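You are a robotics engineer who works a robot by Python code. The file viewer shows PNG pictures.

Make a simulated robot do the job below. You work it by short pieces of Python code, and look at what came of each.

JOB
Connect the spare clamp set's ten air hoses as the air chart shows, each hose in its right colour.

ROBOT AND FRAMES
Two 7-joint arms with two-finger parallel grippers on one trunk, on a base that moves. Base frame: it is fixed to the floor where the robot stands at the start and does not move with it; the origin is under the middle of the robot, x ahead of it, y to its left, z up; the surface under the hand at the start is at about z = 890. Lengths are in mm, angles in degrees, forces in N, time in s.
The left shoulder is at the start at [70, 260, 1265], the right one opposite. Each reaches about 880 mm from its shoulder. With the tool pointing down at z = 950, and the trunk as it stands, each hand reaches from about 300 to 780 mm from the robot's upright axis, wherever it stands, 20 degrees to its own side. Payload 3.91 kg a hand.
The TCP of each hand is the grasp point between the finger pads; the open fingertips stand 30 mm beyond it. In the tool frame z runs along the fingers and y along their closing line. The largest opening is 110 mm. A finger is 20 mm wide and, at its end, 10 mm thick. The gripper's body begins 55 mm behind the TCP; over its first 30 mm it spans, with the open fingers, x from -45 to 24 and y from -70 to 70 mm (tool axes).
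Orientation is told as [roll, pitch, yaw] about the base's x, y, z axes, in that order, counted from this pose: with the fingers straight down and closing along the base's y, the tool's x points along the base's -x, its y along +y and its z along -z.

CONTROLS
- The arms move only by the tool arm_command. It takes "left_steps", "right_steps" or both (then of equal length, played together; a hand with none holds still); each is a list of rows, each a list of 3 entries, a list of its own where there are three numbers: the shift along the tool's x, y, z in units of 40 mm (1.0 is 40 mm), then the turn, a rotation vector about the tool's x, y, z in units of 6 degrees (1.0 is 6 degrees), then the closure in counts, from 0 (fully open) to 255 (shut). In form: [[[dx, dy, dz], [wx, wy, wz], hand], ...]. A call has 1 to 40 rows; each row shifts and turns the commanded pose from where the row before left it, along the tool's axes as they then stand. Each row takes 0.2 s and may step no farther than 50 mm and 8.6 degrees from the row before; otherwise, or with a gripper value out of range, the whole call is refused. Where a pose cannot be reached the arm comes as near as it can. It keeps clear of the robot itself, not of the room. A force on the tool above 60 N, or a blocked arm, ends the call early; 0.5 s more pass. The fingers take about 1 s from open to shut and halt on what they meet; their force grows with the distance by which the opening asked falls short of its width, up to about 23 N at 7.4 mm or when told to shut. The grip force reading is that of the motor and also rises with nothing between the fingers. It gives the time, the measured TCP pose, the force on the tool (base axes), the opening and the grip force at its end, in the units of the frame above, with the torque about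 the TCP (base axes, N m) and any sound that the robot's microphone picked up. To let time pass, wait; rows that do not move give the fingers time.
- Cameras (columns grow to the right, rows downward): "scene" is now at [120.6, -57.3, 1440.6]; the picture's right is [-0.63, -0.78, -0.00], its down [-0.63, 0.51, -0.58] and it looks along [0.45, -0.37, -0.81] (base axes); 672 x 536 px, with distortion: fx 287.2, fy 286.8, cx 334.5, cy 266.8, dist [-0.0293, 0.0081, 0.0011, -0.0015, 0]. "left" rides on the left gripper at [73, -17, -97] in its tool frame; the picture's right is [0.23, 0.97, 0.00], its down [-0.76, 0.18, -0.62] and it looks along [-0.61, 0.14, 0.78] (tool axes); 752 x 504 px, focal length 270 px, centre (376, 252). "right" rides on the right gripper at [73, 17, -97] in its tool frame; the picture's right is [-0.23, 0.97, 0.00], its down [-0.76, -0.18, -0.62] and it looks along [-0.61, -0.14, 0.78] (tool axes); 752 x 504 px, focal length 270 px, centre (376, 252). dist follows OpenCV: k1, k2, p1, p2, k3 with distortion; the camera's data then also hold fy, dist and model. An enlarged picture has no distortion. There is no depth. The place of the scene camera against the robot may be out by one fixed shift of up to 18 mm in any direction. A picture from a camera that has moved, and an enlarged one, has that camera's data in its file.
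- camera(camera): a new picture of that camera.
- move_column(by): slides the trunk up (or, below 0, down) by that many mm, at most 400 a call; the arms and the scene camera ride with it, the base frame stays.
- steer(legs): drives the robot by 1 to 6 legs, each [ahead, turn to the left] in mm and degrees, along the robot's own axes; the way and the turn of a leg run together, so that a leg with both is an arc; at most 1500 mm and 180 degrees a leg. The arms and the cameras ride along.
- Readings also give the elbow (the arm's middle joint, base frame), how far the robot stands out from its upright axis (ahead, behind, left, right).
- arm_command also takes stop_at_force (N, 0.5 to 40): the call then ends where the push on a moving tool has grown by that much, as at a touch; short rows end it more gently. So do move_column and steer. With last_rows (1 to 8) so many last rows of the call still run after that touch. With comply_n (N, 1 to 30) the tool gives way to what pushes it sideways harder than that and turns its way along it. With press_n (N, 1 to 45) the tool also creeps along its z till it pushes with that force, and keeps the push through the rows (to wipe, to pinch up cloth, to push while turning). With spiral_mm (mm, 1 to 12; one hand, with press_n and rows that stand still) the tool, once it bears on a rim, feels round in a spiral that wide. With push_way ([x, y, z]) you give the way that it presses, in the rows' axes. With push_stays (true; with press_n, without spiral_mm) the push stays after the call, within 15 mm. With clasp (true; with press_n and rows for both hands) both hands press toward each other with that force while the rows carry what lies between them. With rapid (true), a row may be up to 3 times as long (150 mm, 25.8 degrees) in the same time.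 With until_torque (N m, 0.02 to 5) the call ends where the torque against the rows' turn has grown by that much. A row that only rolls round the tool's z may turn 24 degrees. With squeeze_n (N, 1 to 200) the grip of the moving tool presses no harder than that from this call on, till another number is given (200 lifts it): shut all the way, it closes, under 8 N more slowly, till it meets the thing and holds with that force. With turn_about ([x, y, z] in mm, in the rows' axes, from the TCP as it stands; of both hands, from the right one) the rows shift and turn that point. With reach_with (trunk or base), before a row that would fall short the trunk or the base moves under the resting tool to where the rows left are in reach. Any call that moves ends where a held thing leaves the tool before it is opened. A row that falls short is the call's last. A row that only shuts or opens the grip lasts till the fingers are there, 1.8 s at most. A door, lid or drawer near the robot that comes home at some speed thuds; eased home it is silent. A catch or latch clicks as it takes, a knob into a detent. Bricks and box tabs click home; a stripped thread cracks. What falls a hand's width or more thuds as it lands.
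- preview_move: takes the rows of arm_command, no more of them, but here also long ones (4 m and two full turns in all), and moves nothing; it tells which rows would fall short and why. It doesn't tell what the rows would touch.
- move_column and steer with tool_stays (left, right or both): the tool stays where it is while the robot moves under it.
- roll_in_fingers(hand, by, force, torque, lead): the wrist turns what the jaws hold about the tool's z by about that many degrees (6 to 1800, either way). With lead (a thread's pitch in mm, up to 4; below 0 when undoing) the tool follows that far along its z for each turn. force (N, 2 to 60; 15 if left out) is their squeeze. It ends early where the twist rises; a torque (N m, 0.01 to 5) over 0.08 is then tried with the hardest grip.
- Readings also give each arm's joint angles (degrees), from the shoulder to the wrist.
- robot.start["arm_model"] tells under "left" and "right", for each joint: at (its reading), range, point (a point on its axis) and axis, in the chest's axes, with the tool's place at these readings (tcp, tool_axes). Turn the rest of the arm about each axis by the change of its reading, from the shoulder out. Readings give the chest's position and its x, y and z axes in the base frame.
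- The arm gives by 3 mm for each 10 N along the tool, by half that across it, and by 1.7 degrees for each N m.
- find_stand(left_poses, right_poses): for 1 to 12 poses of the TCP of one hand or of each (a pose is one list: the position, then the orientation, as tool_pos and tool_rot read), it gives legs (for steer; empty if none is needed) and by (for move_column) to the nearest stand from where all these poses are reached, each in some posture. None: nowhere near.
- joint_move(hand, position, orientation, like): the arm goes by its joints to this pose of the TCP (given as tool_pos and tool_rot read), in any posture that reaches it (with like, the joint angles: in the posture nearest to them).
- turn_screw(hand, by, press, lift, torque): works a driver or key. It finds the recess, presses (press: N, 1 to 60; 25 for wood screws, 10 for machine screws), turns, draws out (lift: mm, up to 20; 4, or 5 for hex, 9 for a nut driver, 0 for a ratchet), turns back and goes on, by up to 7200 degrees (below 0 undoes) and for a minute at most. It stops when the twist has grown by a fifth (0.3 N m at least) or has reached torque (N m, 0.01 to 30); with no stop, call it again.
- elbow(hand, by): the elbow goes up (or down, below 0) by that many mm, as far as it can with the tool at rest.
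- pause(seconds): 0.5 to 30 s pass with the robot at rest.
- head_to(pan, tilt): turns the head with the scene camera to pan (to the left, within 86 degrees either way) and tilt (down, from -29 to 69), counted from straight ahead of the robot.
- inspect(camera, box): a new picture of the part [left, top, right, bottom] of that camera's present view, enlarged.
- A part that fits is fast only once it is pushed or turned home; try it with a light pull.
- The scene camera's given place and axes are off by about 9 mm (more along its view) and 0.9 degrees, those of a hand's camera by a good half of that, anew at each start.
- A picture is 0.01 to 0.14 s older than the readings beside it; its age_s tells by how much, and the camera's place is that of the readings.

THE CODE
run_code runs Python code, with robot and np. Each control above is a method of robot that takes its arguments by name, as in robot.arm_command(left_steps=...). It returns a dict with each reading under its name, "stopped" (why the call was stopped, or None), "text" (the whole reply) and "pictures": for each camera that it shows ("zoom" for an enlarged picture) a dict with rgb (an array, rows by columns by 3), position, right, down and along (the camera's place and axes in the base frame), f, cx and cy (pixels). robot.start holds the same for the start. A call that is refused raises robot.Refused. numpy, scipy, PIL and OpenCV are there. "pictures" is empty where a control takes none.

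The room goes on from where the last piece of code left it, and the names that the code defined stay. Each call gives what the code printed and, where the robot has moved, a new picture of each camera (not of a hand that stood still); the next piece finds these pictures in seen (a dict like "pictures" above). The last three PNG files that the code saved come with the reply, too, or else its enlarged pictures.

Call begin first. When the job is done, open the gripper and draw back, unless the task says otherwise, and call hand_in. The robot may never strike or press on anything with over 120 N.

Request:
begin()

```text
The code runs in /workdir/runs/start0.
time: 0.0
left_tool_pos: [454.9, -53.7, 1260.3]
left_tool_rot: [0.0, 0.2, 0.2]
left_wrist_force: [0.0, 0.6, 0.3]
left_ft_torque: [-0.02, 0.0, 0.01]
left_gripper_width: 110.1
left_gripper_force: 0.1
left_joint angles: [149.1, -11.9, -127.8, 89.3, -33.7, 57.7, -158.2]
left_elbow: [275.5, 155.7, 1567.6]
right_tool_pos: [382.7, -504.5, 1171.4]
right_tool_rot: [0.0, 0.0, 0.1]
right_wrist_force: [0.1, -0.8, 0.0]
right_ft_torque: [0.03, -0.02, 0.0]
right_gripper_width: 109.9
right_gripper_force: 0.0
right_joint angles: [-11.9, 126.3, 11.6, 116.3, -70.0, 30.0, 129.4]
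right_elbow: [145.5, -560.0, 1482.2]
trunk travel left (down, up): [-775.0, 165.0]
robot x, y, heading: [0.4, 2.9, -0.1]
stands out: [505.0, 284.0, 327.0, 645.0]
chest position: [1.4, 1.0, 1264.5]
chest axes: [[1.0, 0.0, -0.0001], [0.0, 1.0, 0.0003], [0.0001, -0.0003, 1.0]]
head pan, tilt: [-39.0, 54.4]
at 0 s; pictures: scene, right, left
```

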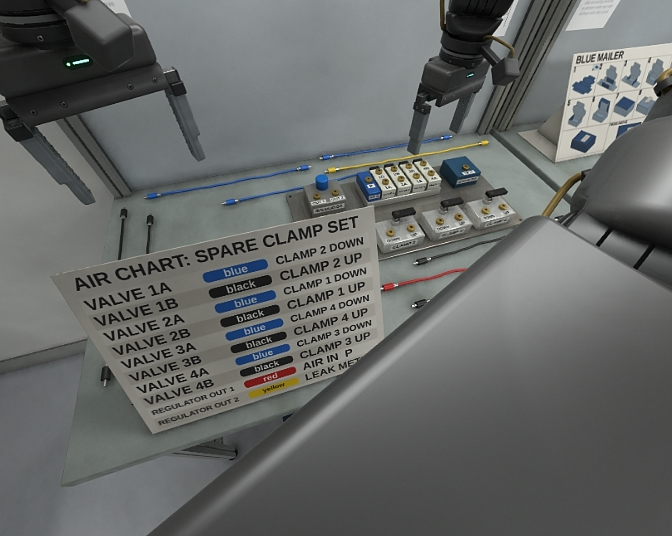

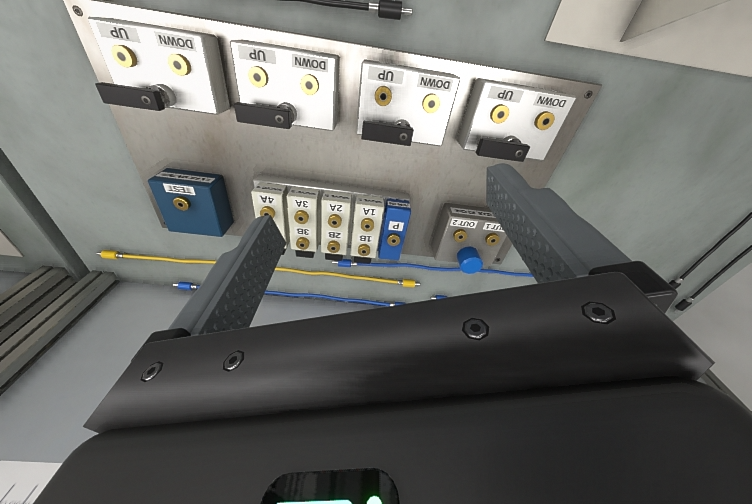

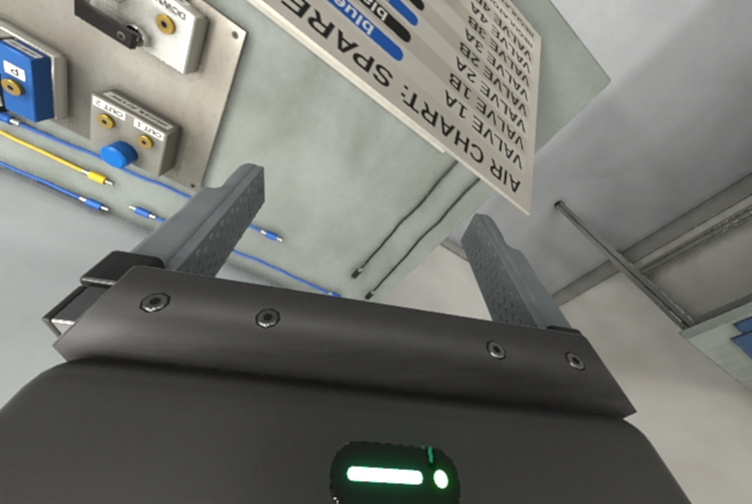

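```python
import time
print(robot.start.keys())
print(robot.start["arm_model"])
for k,v in robot.start['pictures'].items():
    print(k,{a:b for a,b in v.items() if a!='rgb'})
robot.inspect(camera='scene',box=[40,190,400,440])
robot.inspect(camera='scene',box=[280,130,540,320])
robot.inspect(camera='right',box=[60,0,620,320])
```

```text
dict_keys(['stopped', 'text', 'time', 'left_tool_pos', 'left_tool_rot', 'left_wrist_force', 'left_ft_torque', 'left_gripper_width', 'left_gripper_force', 'left_joint angles', 'left_elbow', 'right_tool_pos', 'right_tool_rot', 'right_wrist_force', 'right_ft_torque', 'right_gripper_width', 'right_gripper_force', 'right_joint angles', 'right_elbow', 'trunk travel left (down, up)', 'robot x, y, heading', 'stands out', 'chest position', 'chest axes', 'head pan, tilt', 'pictures', 'arm_model'])
{'left': {'at': [149.13, -11.92, -127.81, 89.31, -33.66, 57.73, -158.23], 'range': [[-66.0, 170.0], [-23.0, 147.0], [-147.0, 147.0], [2.0, 144.0], [-84.0, 84.0], [-115.0, 115.0], [-172.0, 172.0]], 'point': [[69.8, 188.1, 0.0], [69.8, 260.5, 0.0], [126.8, 237.1, 95.4], [273.5, 158.4, 303.7], [393.0, -27.7, 226.9], [453.8, -52.0, 185.4], [453.8, -52.0, 130.4]], 'axis': [[0.0, -1.0, 0.0003], [-0.8584, 0.0001, 0.513], [-0.502, 0.2064, -0.8399], [0.7432, 0.5997, -0.2968], [-0.4966, 0.1971, -0.8453], [0.37, 0.929, -0.0008], [0.0007, 0.0005, 1.0]], 'slides': [False, False, False, False, False, False, False], 'tcp': [453.7, -52.1, -4.6], 'tool_axes': [[-1.0, -0.0009, 0.0007], [-0.0009, 1.0, -0.0005], [-0.0007, -0.0005, -1.0]]}, 'right': {'at': [-11.9, 126.34, 11.61, 116.33, -70.0, 30.02, 129.39], 'range': [[-66.0, 170.0], [-23.0, 147.0], [-147.0, 147.0], [2.0, 144.0], [-84.0, 84.0], [-115.0, 115.0], [-172.0, 172.0]], 'point': [[69.8, -187.4, 0.1], [69.8, -259.8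, 0.2], [83.7, -351.2, 66.0], [146.8, -560.9, 218.3], [357.6, -473.9, 165.1], [382.2, -503.9, 98.0], [382.3, -503.9, 43.0]], 'axis': [[0.0, -1.0, 0.0003], [-0.9785, 0.0001, 0.2061], [0.1222, -0.8053, 0.5801], [-0.0343, 0.5807, 0.8134], [0.5494, -0.6689, 0.5007], [0.7728, 0.6346, 0.0], [0.0002, -0.0004, -1.0]], 'slides': [False, False, False, False, False, False, False], 'tcp': [382.3, -504.0, -92.0], 'tool_axes': [[-1.0, 0.0, -0.0002], [0.0, 1.0, -0.0004], [0.0002, -0.0004, -1.0]]}}
scene {'position': array([ 120.6,  -57.3, 1440.6]), 'right': array([-6.292e-01, -7.773e-01, -1.000e-04]), 'down': array([-0.6324,  0.512 , -0.5814]), 'along': array([ 0.4519, -0.3657, -0.8136]), 'f': 287.2, 'cx': 334.5, 'cy': 266.8, 'fy': 286.8, 'dist': array([-0.0293,  0.0081,  0.0011, -0.0015,  0.    ]), 'model': 'radial', 'age_s': 0.028}
right {'position': array([ 307.7, -487.5, 1269.3]), 'right': array([ 0.2276,  0.9738, -0.    ]), 'down': array([ 0.7614, -0.1779,  0.6234]), 'along': array([ 0.607 , -0.1419, -0.7819]), 'f': 269.8, 'cx': 376.0, 'cy': 252.0, 'age_s': 0.053}
left {'position': array([ 381.4,  -69.5, 1355.5]), 'right': array([-2.280e-01,  9.736e-01,  3.000e-04]), 'down': array([0.7621, 0.1782, 0.6225]), 'along': array([ 0.606 ,  0.1421, -0.7826]), 'f': 269.8, 'cx': 376.0, 'cy': 252.0, 'age_s': 0.034}
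at 0 s; pictures: 002_zoom.png, 003_zoom.png, 004_zoom.png
```

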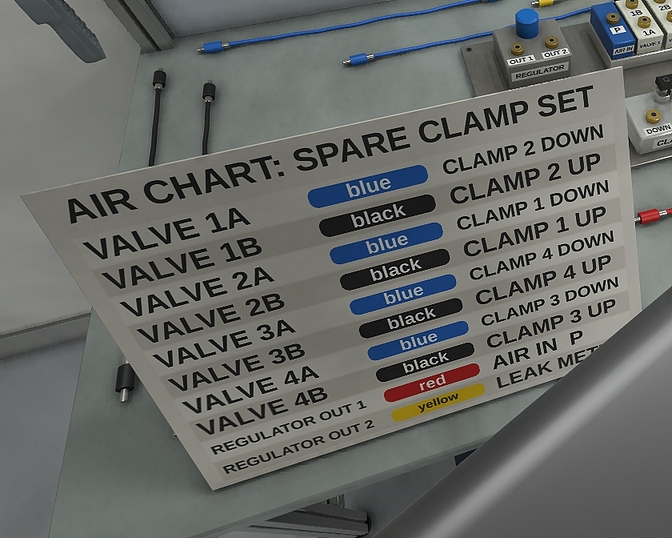

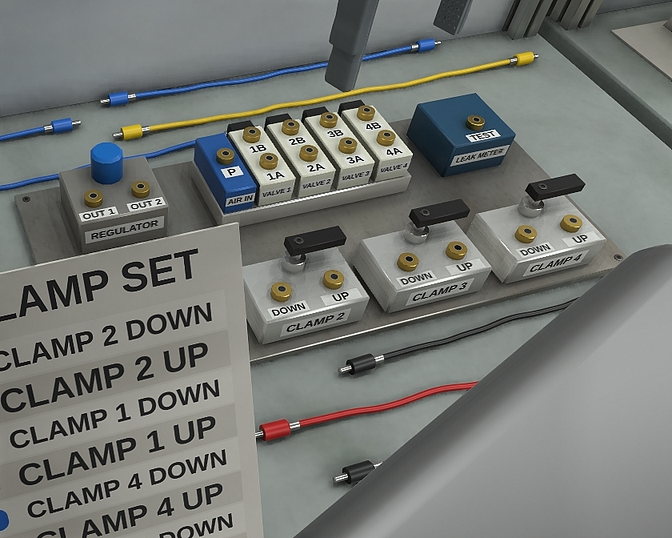

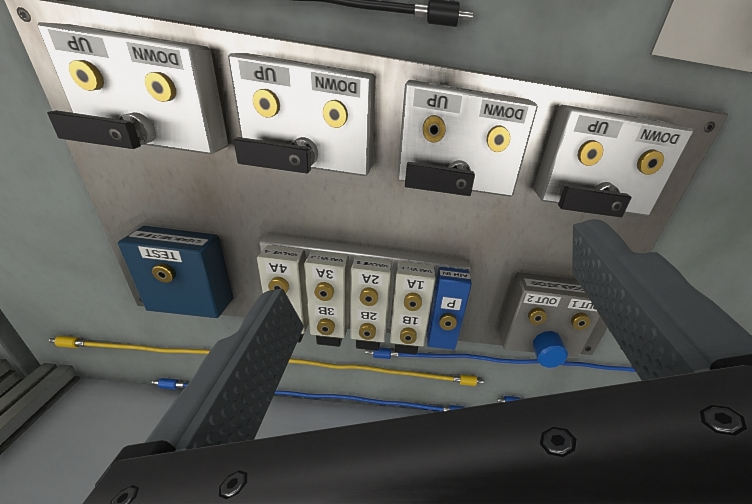

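```python
from PIL import Image
import cv2
def save(p,name):
    Image.fromarray(p['rgb']).save(name)
ims=[]
for pan,tilt in [(-70,45),(0,55),(45,50)]:
    r=robot.head_to(pan=pan,tilt=tilt)
    print(r['pictures'].keys())
    p=robot.camera(camera='scene')['pictures']['scene']
    save(p,f'look_{pan}.png')
    print({a:b for a,b in p.items() if a!='rgb'})
```

```text
dict_keys([])
{'position': array([  85.5,  -97.1, 1456.5]), 'right': array([-9.396e-01, -3.423e-01,  1.000e-04]), 'down': array([-0.2425,  0.6655, -0.7059]), 'along': array([ 0.2416, -0.6633, -0.7083]), 'f': 287.2, 'cx': 334.5, 'cy': 266.8, 'fy': 286.8, 'dist': array([-0.0293,  0.0081,  0.0011, -0.0015,  0.    ]), 'model': 'radial', 'age_s': 0.026}
dict_keys([])
{'position': array([ 1.4010e+02, -2.0000e-01,  1.4399e+03]), 'right': array([ 1.4e-03, -1.0e+00, -3.0e-04]), 'down': array([-0.8186, -0.001 , -0.5744]), 'along': array([ 0.5744,  0.001 , -0.8186]), 'f': 287.2, 'cx': 334.5, 'cy': 266.8, 'fy': 286.8, 'dist': array([-0.0293,  0.0081,  0.0011, -0.0015,  0.    ]), 'model': 'radial', 'age_s': 0.041}
dict_keys([])
{'position': array([ 118.7,   68.1, 1447.9]), 'right': array([ 7.071e-01, -7.071e-01, -3.000e-04]), 'down': array([-0.5417, -0.5414, -0.643 ]), 'along': array([ 0.4545,  0.4548, -0.7659]), 'f': 287.2, 'cx': 334.5, 'cy': 266.8, 'fy': 286.8, 'dist': array([-0.0293,  0.0081,  0.0011, -0.0015,  0.    ]), 'model': 'radial', 'age_s': 0.033}
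at 5 s; pictures: scene, look_-70.png, look_0.png, look_45.png
```

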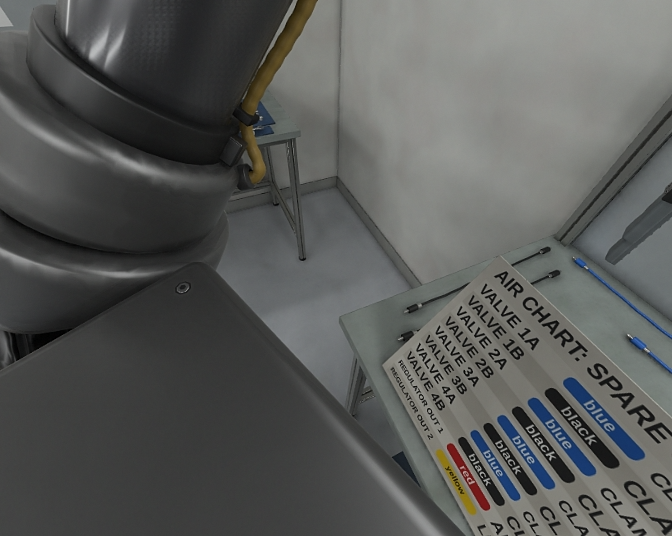

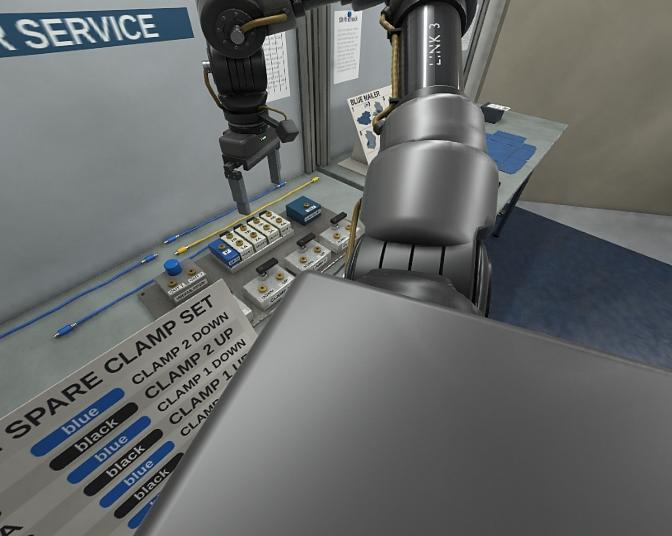

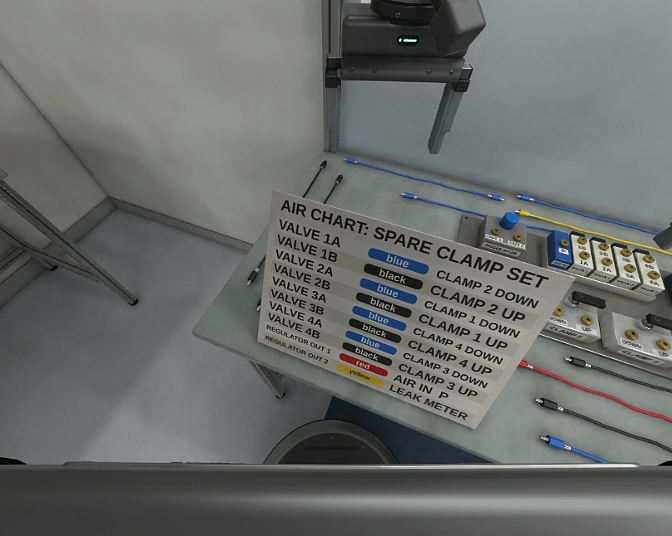

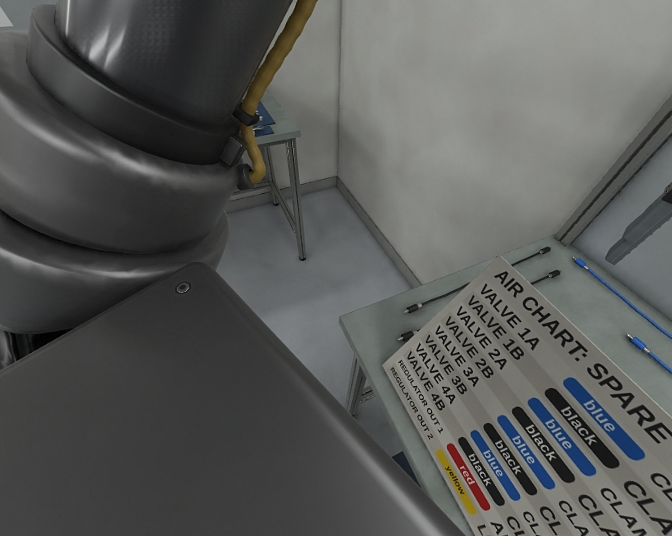

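```python
from scipy.spatial.transform import Rotation as Rot
np.set_printoptions(precision=1,suppress=True,linewidth=160)
def ray(p,u,v):
    if 'dist' in p and p.get('dist') is not None and np.any(p['dist']):
        K=np.array([[p['f'],0,p['cx']],[0,p.get('fy',p['f']),p['cy']],[0,0,1]])
        x,y=cv2.undistortPoints(np.array([[[u,v]]],float),K,np.array(p['dist']))[0,0]
    else:
        x=(u-p['cx'])/p['f'];y=(v-p['cy'])/p.get('fy',p['f'])
    d=np.array(p['along'])+x*np.array(p['right'])+y*np.array(p['down'])
    return np.array(p['position'],float),d/np.linalg.norm(d)
def onz(p,u,v,z):
    o,d=ray(p,u,v);return o+d*(z-o[2])/d[2]
def proj(p,X):
    X=np.array(X,float)-p['position']
    x=X@p['right']/(X@p['along']);y=X@p['down']/(X@p['along'])
    if 'dist' in p and p.get('dist') is not None and np.any(p['dist']):
        k1,k2,p1,p2,k3=p['dist'];r2=x*x+y*y
        rad=1+k1*r2+k2*r2*r2+k3*r2**3
        x,y=x*rad+2*p1*x*y+p2*(r2+2*x*x),y*rad+p1*(r2+2*y*y)+2*p2*x*y
    return np.array([p['cx']+p['f']*x,p['cy']+p.get('fy',p['f'])*y])
def tri(obs):
    A=np.zeros((3,3));b=np.zeros(3);rs=[]
    for p,u,v in obs:
        o,d=ray(p,u,v);M=np.eye(3)-np.outer(d,d);A+=M;b+=M@o;rs.append((o,d))
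    X=np.linalg.solve(A,b)
    return X,[float(np.linalg.norm(np.cross(X-o,d))) for o,d in rs]
robot.head_to(pan=0,tilt=55)
s0=robot.camera(camera='scene')['pictures']['scene']
S=robot.start['pictures']['scene'];Rr=robot.start['pictures']['right'];Ll=robot.start['pictures']['left']
for n,uv in dict(front_left=(192,333),front_r=(492,461),back_left=(325,152),chartBL=(258,341),chartBR=(475,428),b1=(348,160),b2=(500,198),k1=(324,163),k1b=(250,283)).items():
    print(n,onz(s0,*uv,890))
for n,uv in dict(front_left=(63,485),back_left=(130,195),back_r=(487,135),plateBL=(287,196),chartBL=(153,433)).items():
    print(n,onz(S,*uv,890))
print('chart TL',tri([(s0,273,191),(S,51,274),(Ll,530,213)]))
print('chart TR',tri([(s0,575,277),(S,374,206)]))
print('test',tri([(S,464,170),(Rr,181,204)]))
print('P',tri([(S,367,185),(Rr,394,240),(Ll,11,87)]))
print('out1',tri([(S,316,200),(Rr,492,240),(Ll,146,142)]))
robot.inspect(camera='scene',box=[450,180,672,470])
```

```text
front_left [362.  288.4 890. ]
front_r [ 145.1 -253.5  890. ]
back_left [986.4  31.7 890. ]
chartBL [345.8 151.8 890. ]
chartBR [ 192.2 -238.6  890. ]
b1 [942.7 -42.5 890. ]
b2 [ 767.2 -472.6  890. ]
k1 [926.7  33.7 890. ]
k1b [481.2 190.6 890. ]
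front_left [367.8 282.5 890. ]
back_left [1002.2   -4.3  890. ]
back_r [  534.7 -1098.5   890. ]
plateBL [ 706.6 -356.3  890. ]
chartBL [351.  148.8 890. ]
chart TL (array([ 464.1,   82.5, 1167.9]), [5.411808037748905, 5.301228511648119, 6.3653337896249])
chart TR (array([ 345. , -319.5, 1127.9]), [1.676351463081464, 1.6763514630814462])
test (array([ 422.7, -779.3,  946.5]), [4.652790347974187, 4.65279034797422])
P (array([ 539.3, -512.5,  952.9]), [5.031615451632945, 2.4190863915442553, 2.975044770203159])
out1 (array([ 578.3, -372. ,  946.9]), [6.2053957536639635, 3.014395915211944, 3.752365556117])
at 6 s; pictures: scene, 014_zoom.png
```

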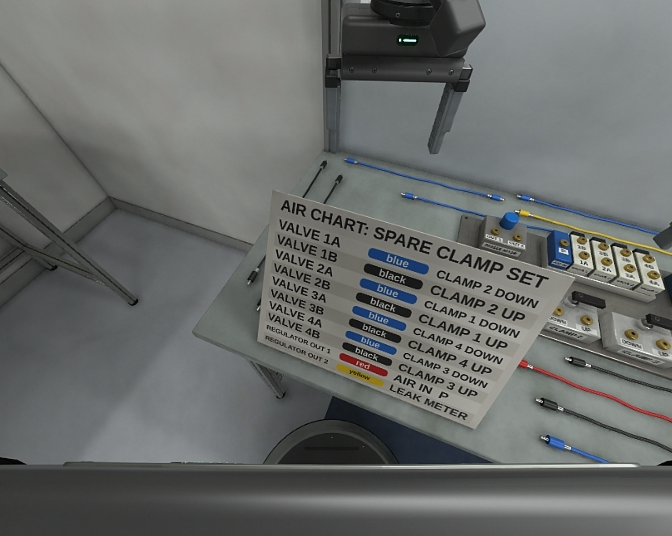

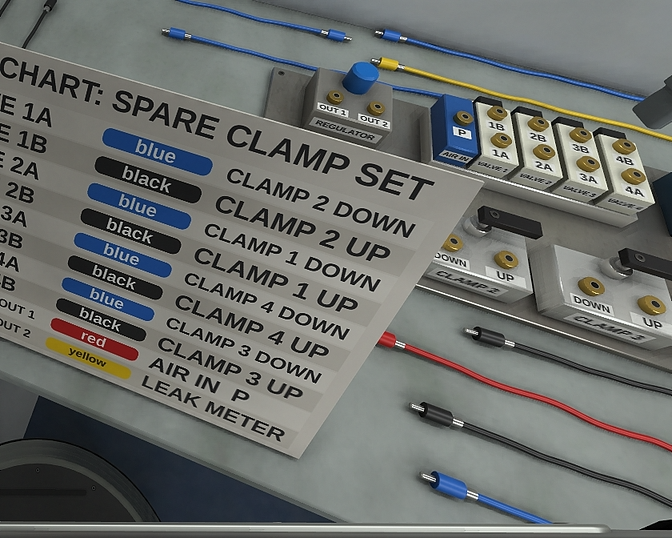

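```python
R0=np.diag([-1.,1,-1])
def rpy2R(rpy): return Rot.from_euler('xyz',rpy,degrees=True).as_matrix()@R0
def R2rpy(R): return Rot.from_matrix(R@R0.T).as_euler('xyz',degrees=True)
state={}
def upd(r):
    for k,v in r.items():
        if k not in('pictures','text'): state[k]=v
    return r
upd(robot.start)
grip={'left':0,'right':0}
def pose(h): return np.array(state[h+'_tool_pos'],float),rpy2R(state[h+'_tool_rot'])
def mkrows(P,R,way,g,step=30,astep=6,n=None):
    rows=[]
    for (P1,R1) in way:
        rv=Rot.from_matrix(R.T@R1).as_rotvec()
        k=n or max(1,int(np.ceil(max(np.linalg.norm(P1-P)/step,np.degrees(np.linalg.norm(rv))/astep))))
        d=(P1-P)/k;dR=Rot.from_rotvec(rv/k).as_matrix()
        for i in range(k):
            rows.append([list(map(float,R.T@d/40)),list(map(float,np.degrees(rv/k)/6)),int(g)])
            R=R@dR
        P=np.array(P1,float);R=R1
    return rows
def brief(r,hs=('left','right')):
    for h in hs:
        print(h,'pos',r[h+'_tool_pos'],'rot',r[h+'_tool_rot'],'F',r[h+'_wrist_force'],'w',r[h+'_gripper_width'],'gf',r[h+'_gripper_force'],'q',r[h+'_joint angles'])
    if r['stopped']: print('STOPPED',r['stopped'])
r=robot.pause(seconds=0.5);upd(r);print(r['text'])
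z=robot.inspect(camera='right',box=[350,0,440,50]);print(z['pictures']['zoom'].keys())
robot.inspect(camera='right',box=[240,160,430,280])
robot.inspect(camera='scene',box=[520,340,632,430])
```

```text
time: 6.7
left_tool_pos: [454.9, -53.7, 1260.3]
left_tool_rot: [0.0, 0.2, 0.2]
left_wrist_force: [0.1, 0.4, 0.2]
left_mean force: [-0.12, -0.41, 0.41]
left_ft_torque: [0.03, 0.02, -0.02]
left_gripper_width: 110.1
left_gripper_force: 0.0
left_joint angles: [149.1, -11.9, -127.8, 89.3, -33.7, 57.7, -158.2]
left_elbow: [275.5, 155.7, 1567.6]
right_tool_pos: [382.7, -504.5, 1171.4]
right_tool_rot: [0.0, 0.0, 0.1]
right_wrist_force: [0.0, -0.4, 0.3]
right_mean force: [0.0, 0.17, -0.21]
right_ft_torque: [0.01, 0.01, 0.0]
right_gripper_width: 109.9
right_gripper_force: 0.1
right_joint angles: [-11.9, 126.3, 11.6, 116.3, -70.0, 30.0, 129.4]
right_elbow: [145.5, -560.0, 1482.2]
trunk travel left (down, up): [-775.0, 165.0]
robot x, y, heading: [0.4, 2.9, -0.1]
stands out: [505.0, 284.0, 327.0, 645.0]
chest position: [1.4, 1.0, 1264.5]
chest axes: [[1.0, 0.0, -0.0001], [0.0, 1.0, 0.0002], [0.0001, -0.0002, 1.0]]
head pan, tilt: [0.1, 54.9]
dict_keys(['position', 'right', 'down', 'along', 'f', 'cx', 'cy', 'age_s', 'rgb'])
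at 7 s; pictures: scene, 017_zoom.png, 018_zoom.png, 019_zoom.png
```

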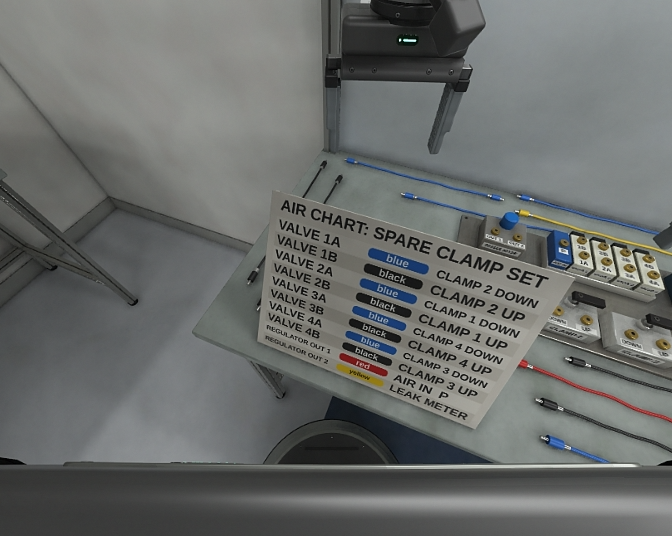

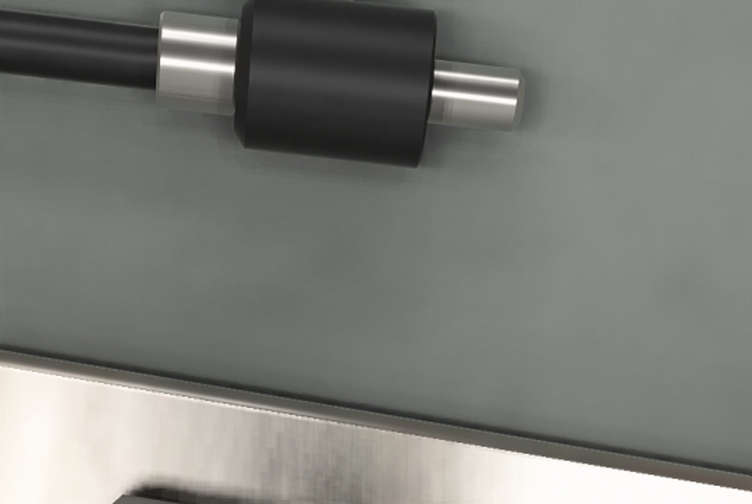

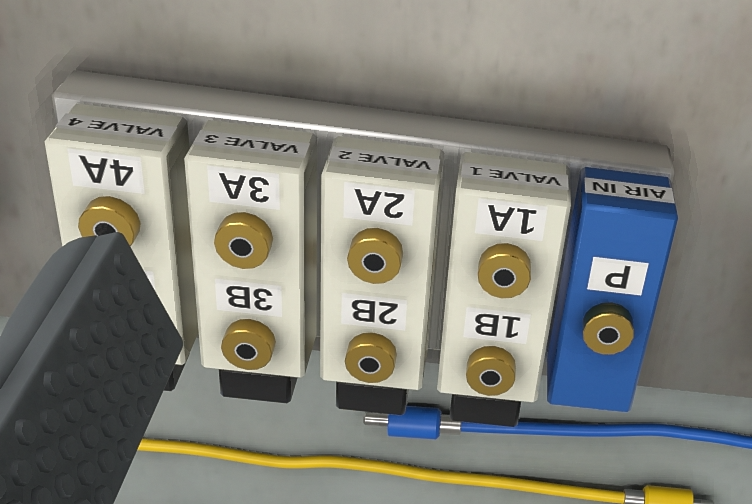

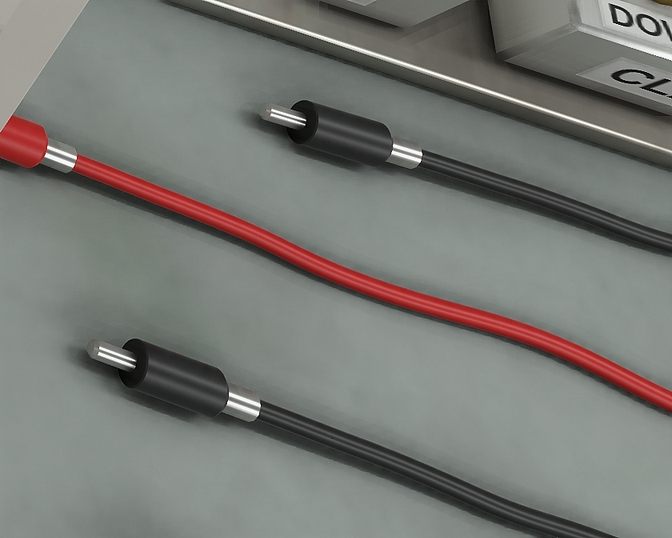

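```python
TH=np.radians(-22.0)
B=Rot.from_euler('z',TH).as_matrix()   # bench axes in base
def W(u,v,z): return B@np.array([u,v,z],float)
def toB(X): return B.T@np.array(X,float)
def RB(roll=0,pitch=0,yaw=0): return B@rpy2R([roll,pitch,yaw])
def go(h,way,g=None,step=30,astep=6,n=None,hold=0,**kw):
    if g is not None: grip[h]=g
    if isinstance(way,tuple): way=[way]
    P,R=pose(h)
    rows=mkrows(P,R,way,grip[h],step,astep,n)+[[[0,0,0],[0,0,0],grip[h]]]*hold
    for i in range(0,len(rows),40):
        r=upd(robot.arm_command(**{h+'_steps':rows[i:i+40]},**kw))
        if r['stopped']:
            print('STOPPED',r['stopped']);break
    return r
def prev(h,way):
    if isinstance(way,tuple): way=[way]
    P,R=pose(h)
    return robot.preview_move(**{h+'_steps':mkrows(P,R,way,grip[h],n=1)})['text']
print(toB(pose('right')[0]),toB(pose('left')[0]))
tgt=(W(330,-520,1220),RB(0,20,0))
print(tgt[1][:,2]*100)
print(prev('right',tgt))
```

```text
[ 543.8 -324.4 1171.4] [ 441.9  120.6 1260.3]
[-31.7  12.8 -94. ]
every row is in reach
at 7 s; pictures: scene
```

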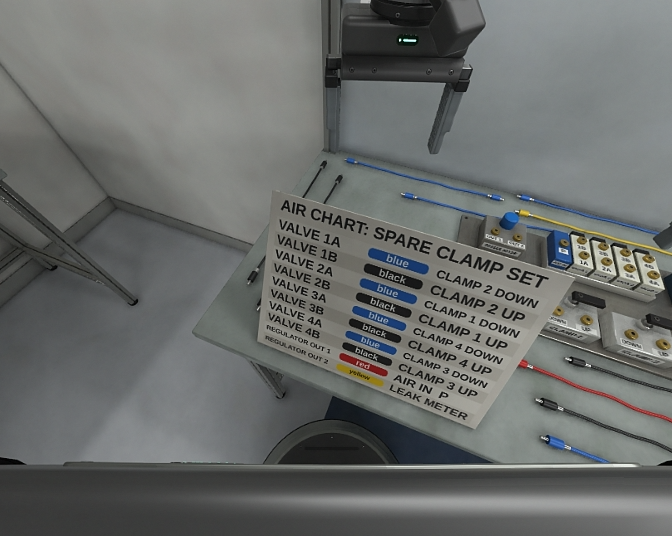

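```python
r=go('right',tgt);brief(r,['right']);print(r['pictures'].keys(),r['right_elbow'])
```

```text
right pos [111.7, -605.8, 1221.6] rot [0.0, 19.8, -22.1] F [0.5, -0.2, -1.0] w 109.9 gf 0.0 q [17.4, 145.3, -45.8, 116.7, -73.7, 46.3, 105.2]
dict_keys([]) [0.5, -489.4, 1558.3]
at 9 s; pictures: scene, right
```

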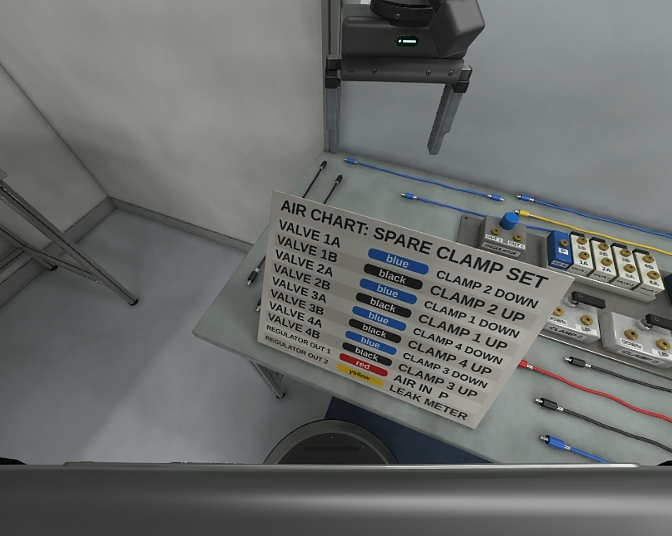

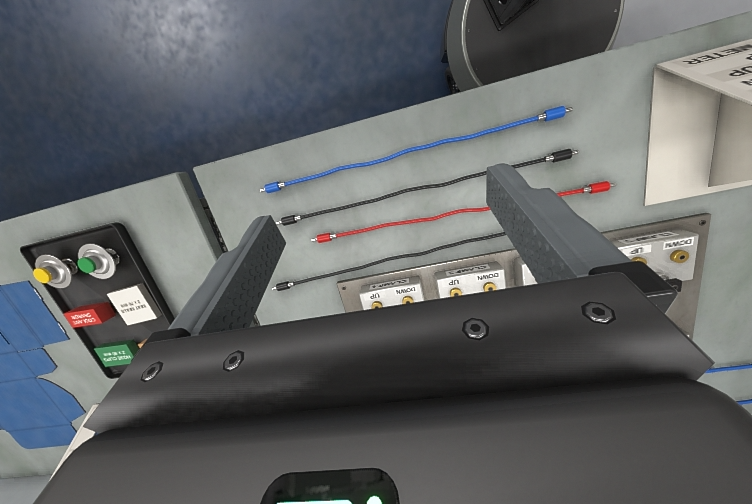

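```python
def cam(c): return robot.camera(camera=c)['pictures'][c]
sv1=seen['right']
r=go('right',(W(640,-420,1200),RB(0,25,0)),g=255);sv2=cam('right');save(sv2,'a.png');brief(r,['right'])
t=(W(780,-380,1180),RB(0,15,0));print(prev('right',t))
```

```text
right pos [391.6, -623.5, 1200.5] rot [0.0, 24.5, -22.0] F [-1.2, 0.1, 0.4] w 0.2 gf 17.9 q [-44.6, 146.9, -15.4, 64.2, -82.3, 74.7, 90.9]
right hand would fall short: row 1 (row 1: joint 2, 5 at its end (1 is at the shoulder); short by 188.0 mm and 9.0 degrees; no clear posture reaches the last pose from here; it does with the base 100.0 mm ahead and 0.0 to the left; it does with the tool turned by [-11.0, -28.0, 0.0] degrees about the base axes; with reach_with the robot looks for a place from which the rows are in reach)
at 13 s; pictures: scene, right, a.png
```

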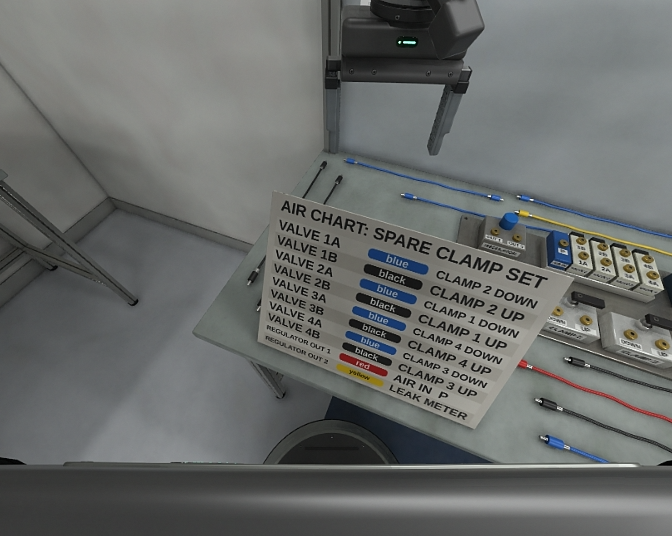

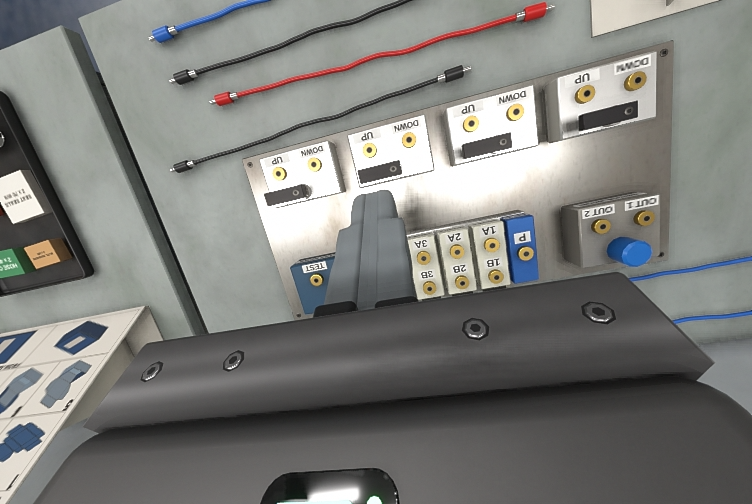

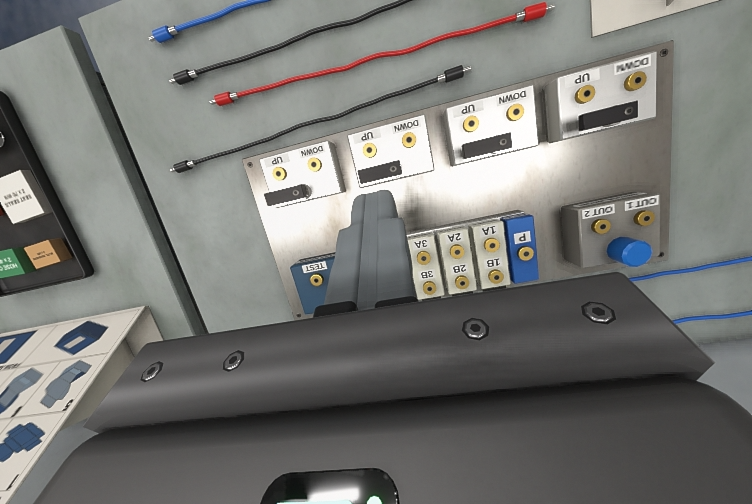

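```python
pa={'C4U':((124,56),(279,174)),'C4D':((180,65),(314,165)),'C3U':((258,76),(369,150)),'C3D':((310,85),(408,140)),'C2U':((383,96),(471,123)),'C2D':((431,103),(515,112)),'C1U':((500,114),(585,93)),'C1D':((545,121),(637,79)),
'TEST':((181,204),(316,280)),'3A':((301,218),(423,257)),'2A':((334,222),(457,252)),'1A':((367,225),(491,245)),'3B':((302,244),(429,288)),'2B':((333,247),(462,283)),'1B':((364,250),(496,277)),'P':((394,240),(525,254)),'O2':((460,236),(601,226)),'O1':((492,240),(645,218))}
for k,(a,b) in pa.items():
    X,e=tri([(Rr,*a),(sv2,*b)]);print(k,toB(X),np.round(e,1))
for n,uv in dict(blueL=(556,113),blueR=(272,187),k2L=(562,155),k2R=(289,220),redL=(599,187),redR=(324,238),k1R=(283,286),plateFL=(710,214),plateFR=(337,282),benchFR=(193,167),chart_a=(657,64),chart_b=(645,206),front=(600,56)).items():
    print(n,toB(onz(sv1,*uv,897 if n[0] in 'brk' and n!='benchFR' else 890)))
print('k1L',toB(onz(sv2,454,73,897)))
for n,uv in dict(bA_L=(153,197),bA_R=(303,169),bB_L=(231,202),bC_L=(326,158),bC_R=(446,138),yL=(331,169),yR=(484,143),kA=(124,214),kB=(150,219),kA2=(105,374)).items():
    print(n,toB(onz(S,*uv,897)))
print('bB_R',toB(onz(Rr,347,263,897)),'yL',toB(onz(Rr,409,283,897)),'yR',toB(onz(Rr,108,255,897)),'bC_R',toB(onz(Rr,184,286,897)))
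print('kA2',toB(onz(s0,253,277,897)))
```

```text
C4U [ 522.6 -585.8  932. ] [0.8 0.8]
C4D [ 521.7 -532.5  931.6] [0.6 0.6]
C3U [ 519.2 -452.7  934.2] [1.3 1.3]
C3D [ 518.7 -399.2  934.7] [0.9 0.9]
C2U [ 516.7 -320.2  940.7] [2.1 2.1]
C2D [ 515.8 -266.8  938.2] [2.5 2.5]
C1U [ 514.  -188.4  940.4] [2.4 2.4]
C1D [ 512.9 -136.   943.1] [3.2 3.2]
TEST [ 684.9 -571.1  941.4] [0.8 0.8]
3A [ 675.  -407.2  953. ] [1.1 1.1]
2A [ 676.1 -361.7  951.8] [2.2 2.2]
1A [ 675.5 -315.8  949.3] [2.1 2.1]
3B [ 722.9 -406.9  949.6] [1.7 1.7]
2B [ 723.5 -360.7  947.9] [2.5 2.5]
1B [ 723.2 -313.7  946.5] [2.6 2.6]
P [ 697.2 -272.6  946.6] [2.1 2.1]
O2 [ 677.6 -176.3  943.6] [2.7 2.7]
O1 [ 676.7 -126.7  945. ] [3.2 3.2]
blueL [ 281.7 -273.6  897. ]
blueR [ 292.7 -712.8  897. ]
k2L [ 340.6 -265.9  897. ]
k2R [ 351.3 -702.4  897. ]
redL [ 398.7 -213.7  897. ]
redR [ 394.  -651.5  897. ]
k1R [ 468.9 -754.   897. ]
plateFL [475.8 -49.5 890. ]
plateFR [ 482.3 -653.3  890. ]
benchFR [ 233.5 -838.1  890. ]
chart_a [ 250.6 -143.4  890. ]
chart_b [ 444.1 -142.   890. ]
front [ 224.1 -214.2  890. ]
k1L [ 444.7 -321.3  897. ]
bA_L [891.  301.7 897. ]
bA_R [ 889.4 -137.2  897. ]
bB_L [802.1  89.5 897. ]
bC_L [ 924.4 -221.3  897. ]
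bC_R [ 920.1 -655.5  897. ]
yL [ 864.1 -220.   897. ]
yR [ 856.  -766.9  897. ]
kA [841.5 373.7 897. ]
kB [799.5 303.6 897. ]
kA2 [395.2 357.5 897. ]
bB_R [ 794.7 -339.4  897. ] yL [ 827.5 -215.9  897. ] yR [ 841.3 -761.6  897. ] bC_R [ 903.4 -650.2  897. ]
kA2 [388.  355.3 897. ]
at 13 s; pictures: none, as the robot has not moved
```

```python
AM=robot.start['arm_model']
def rotm(a,t):
    K=np.array([[0,-a[2],a[1]],[a[2],0,-a[0]],[-a[1],a[0],0]]);return np.eye(3)+np.sin(t)*K+(1-np.cos(t))*K@K
_A={h:dict(at=np.array(m['at']),pt=np.array(m['point']),ax=np.array(m['axis'])/np.linalg.norm(m['axis'],axis=1)[:,None],tcp=np.array(m['tcp']),R=np.array(m['tool_axes']).T,lo=np.array(m['range'])[:,0],hi=np.array(m['range'])[:,1]) for h,m in AM.items()}
def fk(h,q):
    m=_A[h];R=np.eye(3);t=np.zeros(3);pts=[];axs=[]
    for i in range(7):
        p=R@m['pt'][i]+t;a=R@m['ax'][i];pts.append(p);axs.append(a)
        Q=rotm(a,np.radians(q[i]-m['at'][i]));R=Q@R;t=Q@(t-p)+p
    return R@m['tcp']+t,R@m['R'],np.array(pts),np.array(axs)
def chest():
    return np.array(state['chest position']),np.array(state['chest axes']).T
for h in ('left','right'):
    P,R,pts,_=fk(h,state[h+'_joint angles']);c,C=chest()
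    print(h,C@P+c,pose(h)[0],R2rpy(C@R),state[h+'_tool_rot'],C@pts[3]+c,state[h+'_elbow'])
def ik(h,P,R,q0,it=60,mid=0.0):
    m=_A[h];q=np.array(q0,float)
    for k in range(it):
        p,r,pts,axs=fk(h,q)
        e=np.r_[(P-p)/200,Rot.from_matrix(R@r.T).as_rotvec()]
        if np.linalg.norm(e)<1e-3 and (mid==0 or k>it-10): break
        J=np.vstack([np.cross(axs,p-pts).T/200,axs.T])
        free=np.ones(7)
        for _ in range(3):
            Jf=J*free;Ji=Jf.T@np.linalg.inv(Jf@Jf.T+1e-3*np.eye(6));dq=Ji@e
            if mid and k<it-15:
                x=(q-(m['lo']+m['hi'])/2)/((m['hi']-m['lo'])/2)
                dq+=(np.eye(7)-Ji@Jf)@(-mid*x**7)*free
            bad=((q<=m['lo'])&(dq<0))|((q>=m['hi'])&(dq>0))
            if not bad.any():break
            free[bad]=0
        dq=np.degrees(dq);s=max(1,np.abs(dq).max()/20);q=np.clip(q+dq/s,m['lo'],m['hi'])
    p,r,pts,axs=fk(h,q)
    return q,np.linalg.norm(P-p),np.degrees(Rot.from_matrix(R@r.T).magnitude()),pts
for h in ('left','right'):
    P,R,pts,axs=fk(h,[0,0,0,2,0,0,0]);print(h,P,'\n',pts,'\n',axs)
# look at the robot's own trunk
t=(W(480,-420,1200),RB(0,70,20));print(prev('right',t))
t=(W(420,-420,1200),RB(0,55,20));print(prev('right',t))
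```

```text
left [ 453.5  -52.9 1260.3] [ 454.6  -53.6 1260.4] [-0.1  0.   0. ] [0.0, 0.1, 0.2] [ 273.7  157.9 1569.3] [274.7, 158.1, 1570.8]
right [ 392.6 -625.3 1200.1] [ 391.6 -623.5 1200.5] [ -0.   24.4 -22. ] [0.0, 24.5, -22.0] [ 310.1 -474.  1467.7] [311.5, -470.8, 1467.3]
left [  87.4  260.2 -878.8] 
 [[  69.8  188.1    0. ]
 [  69.8  260.5   -0. ]
 [  69.8  260.5 -113.6]
 [ 100.9  260.4 -378.4]
 [  78.   260.3 -611.4]
 [  80.8  260.3 -688.9]
 [  82.7  260.2 -743.9]] 
 [[ 0. -1.  0.]
 [ 1. -0.  0.]
 [-0.  0.  1.]
 [ 0. -1.  0.]
 [ 1.  0.  0.]
 [ 0. -1.  0.]
 [-0.  0.  1.]]
right [  87.4 -260.1 -878.6] 
 [[  69.8 -187.4    0.1]
 [  69.8 -259.8    0.2]
 [  69.8 -259.8 -113.3]
 [ 100.9 -259.8 -378.2]
 [  78.  -259.9 -611.3]
 [  80.8 -259.9 -688.7]
 [  82.6 -260.  -743.7]] 
 [[ 0. -1.  0.]
 [-1.  0. -0.]
 [ 0. -0. -1.]
 [-0. -1.  0.]
 [-1.  0. -0.]
 [-0. -1.  0.]
 [ 0. -0. -1.]]
right hand would fall short: row 1 (row 1: joint 2, 5 at its end (1 is at the shoulder); short by 115.0 mm and 49.0 degrees; another posture of the arm reaches the last pose; with reach_with the robot looks for a place from which the rows are in reach)
right hand would fall short: row 1 (row 1: joint 2, 5 at its end (1 is at the shoulder); short by 152.0 mm and 32.0 degrees; another posture of the arm reaches the last pose; with reach_with the robot looks for a place from which the rows are in reach)
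at 13 s; pictures: scene
```

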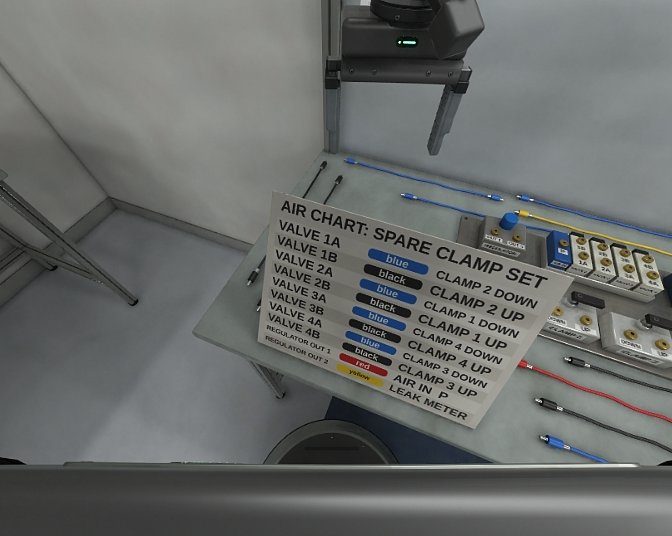

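```python
way=[(W(540,-450,1200),RB(0,0,60)),(W(540,-450,1200),RB(0,0,140))]
print(prev('right',way))
r=go('right',way,g=0);brief(r,['right'])
```

```text
every row is in reach
right pos [332.5, -621.4, 1200.8] rot [-0.2, 0.0, 118.0] F [0.1, -0.6, 0.5] w 109.7 gf 0.0 q [-0.5, 136.4, -21.8, 104.0, -55.7, 39.8, -10.4]
at 19 s; pictures: scene, right
```

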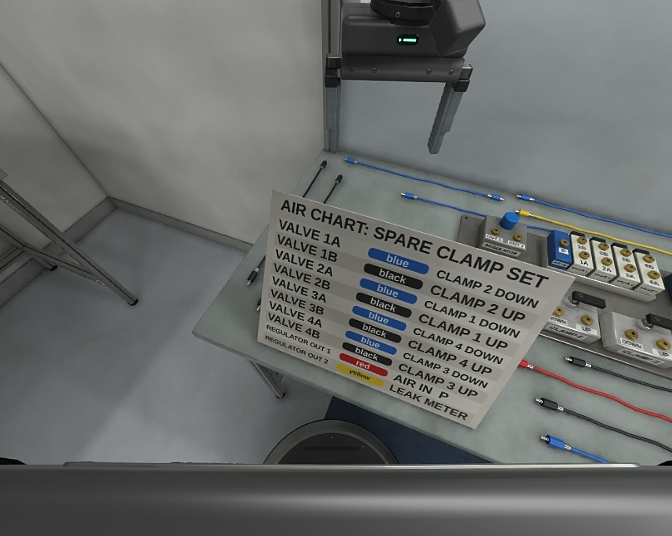

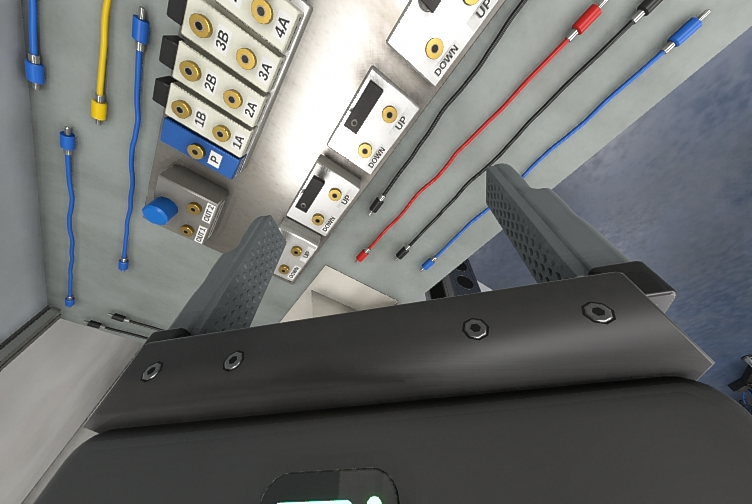

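```python
sv3=seen['right']
way=[(W(420,-440,1220),RB(0,-50,140))]
print(prev('right',way))
if 'every' in prev('right',way):
    r=go('right',way,g=0);brief(r,['right'])
```

```text
every row is in reach
right pos [226.0, -563.0, 1219.0] rot [0.0, -49.9, 117.8] F [-0.8, -0.1, -0.1] w 109.7 gf 0.0 q [-23.9, 145.2, -45.2, 96.2, -56.2, 93.5, -47.7]
at 21 s; pictures: scene, right
```

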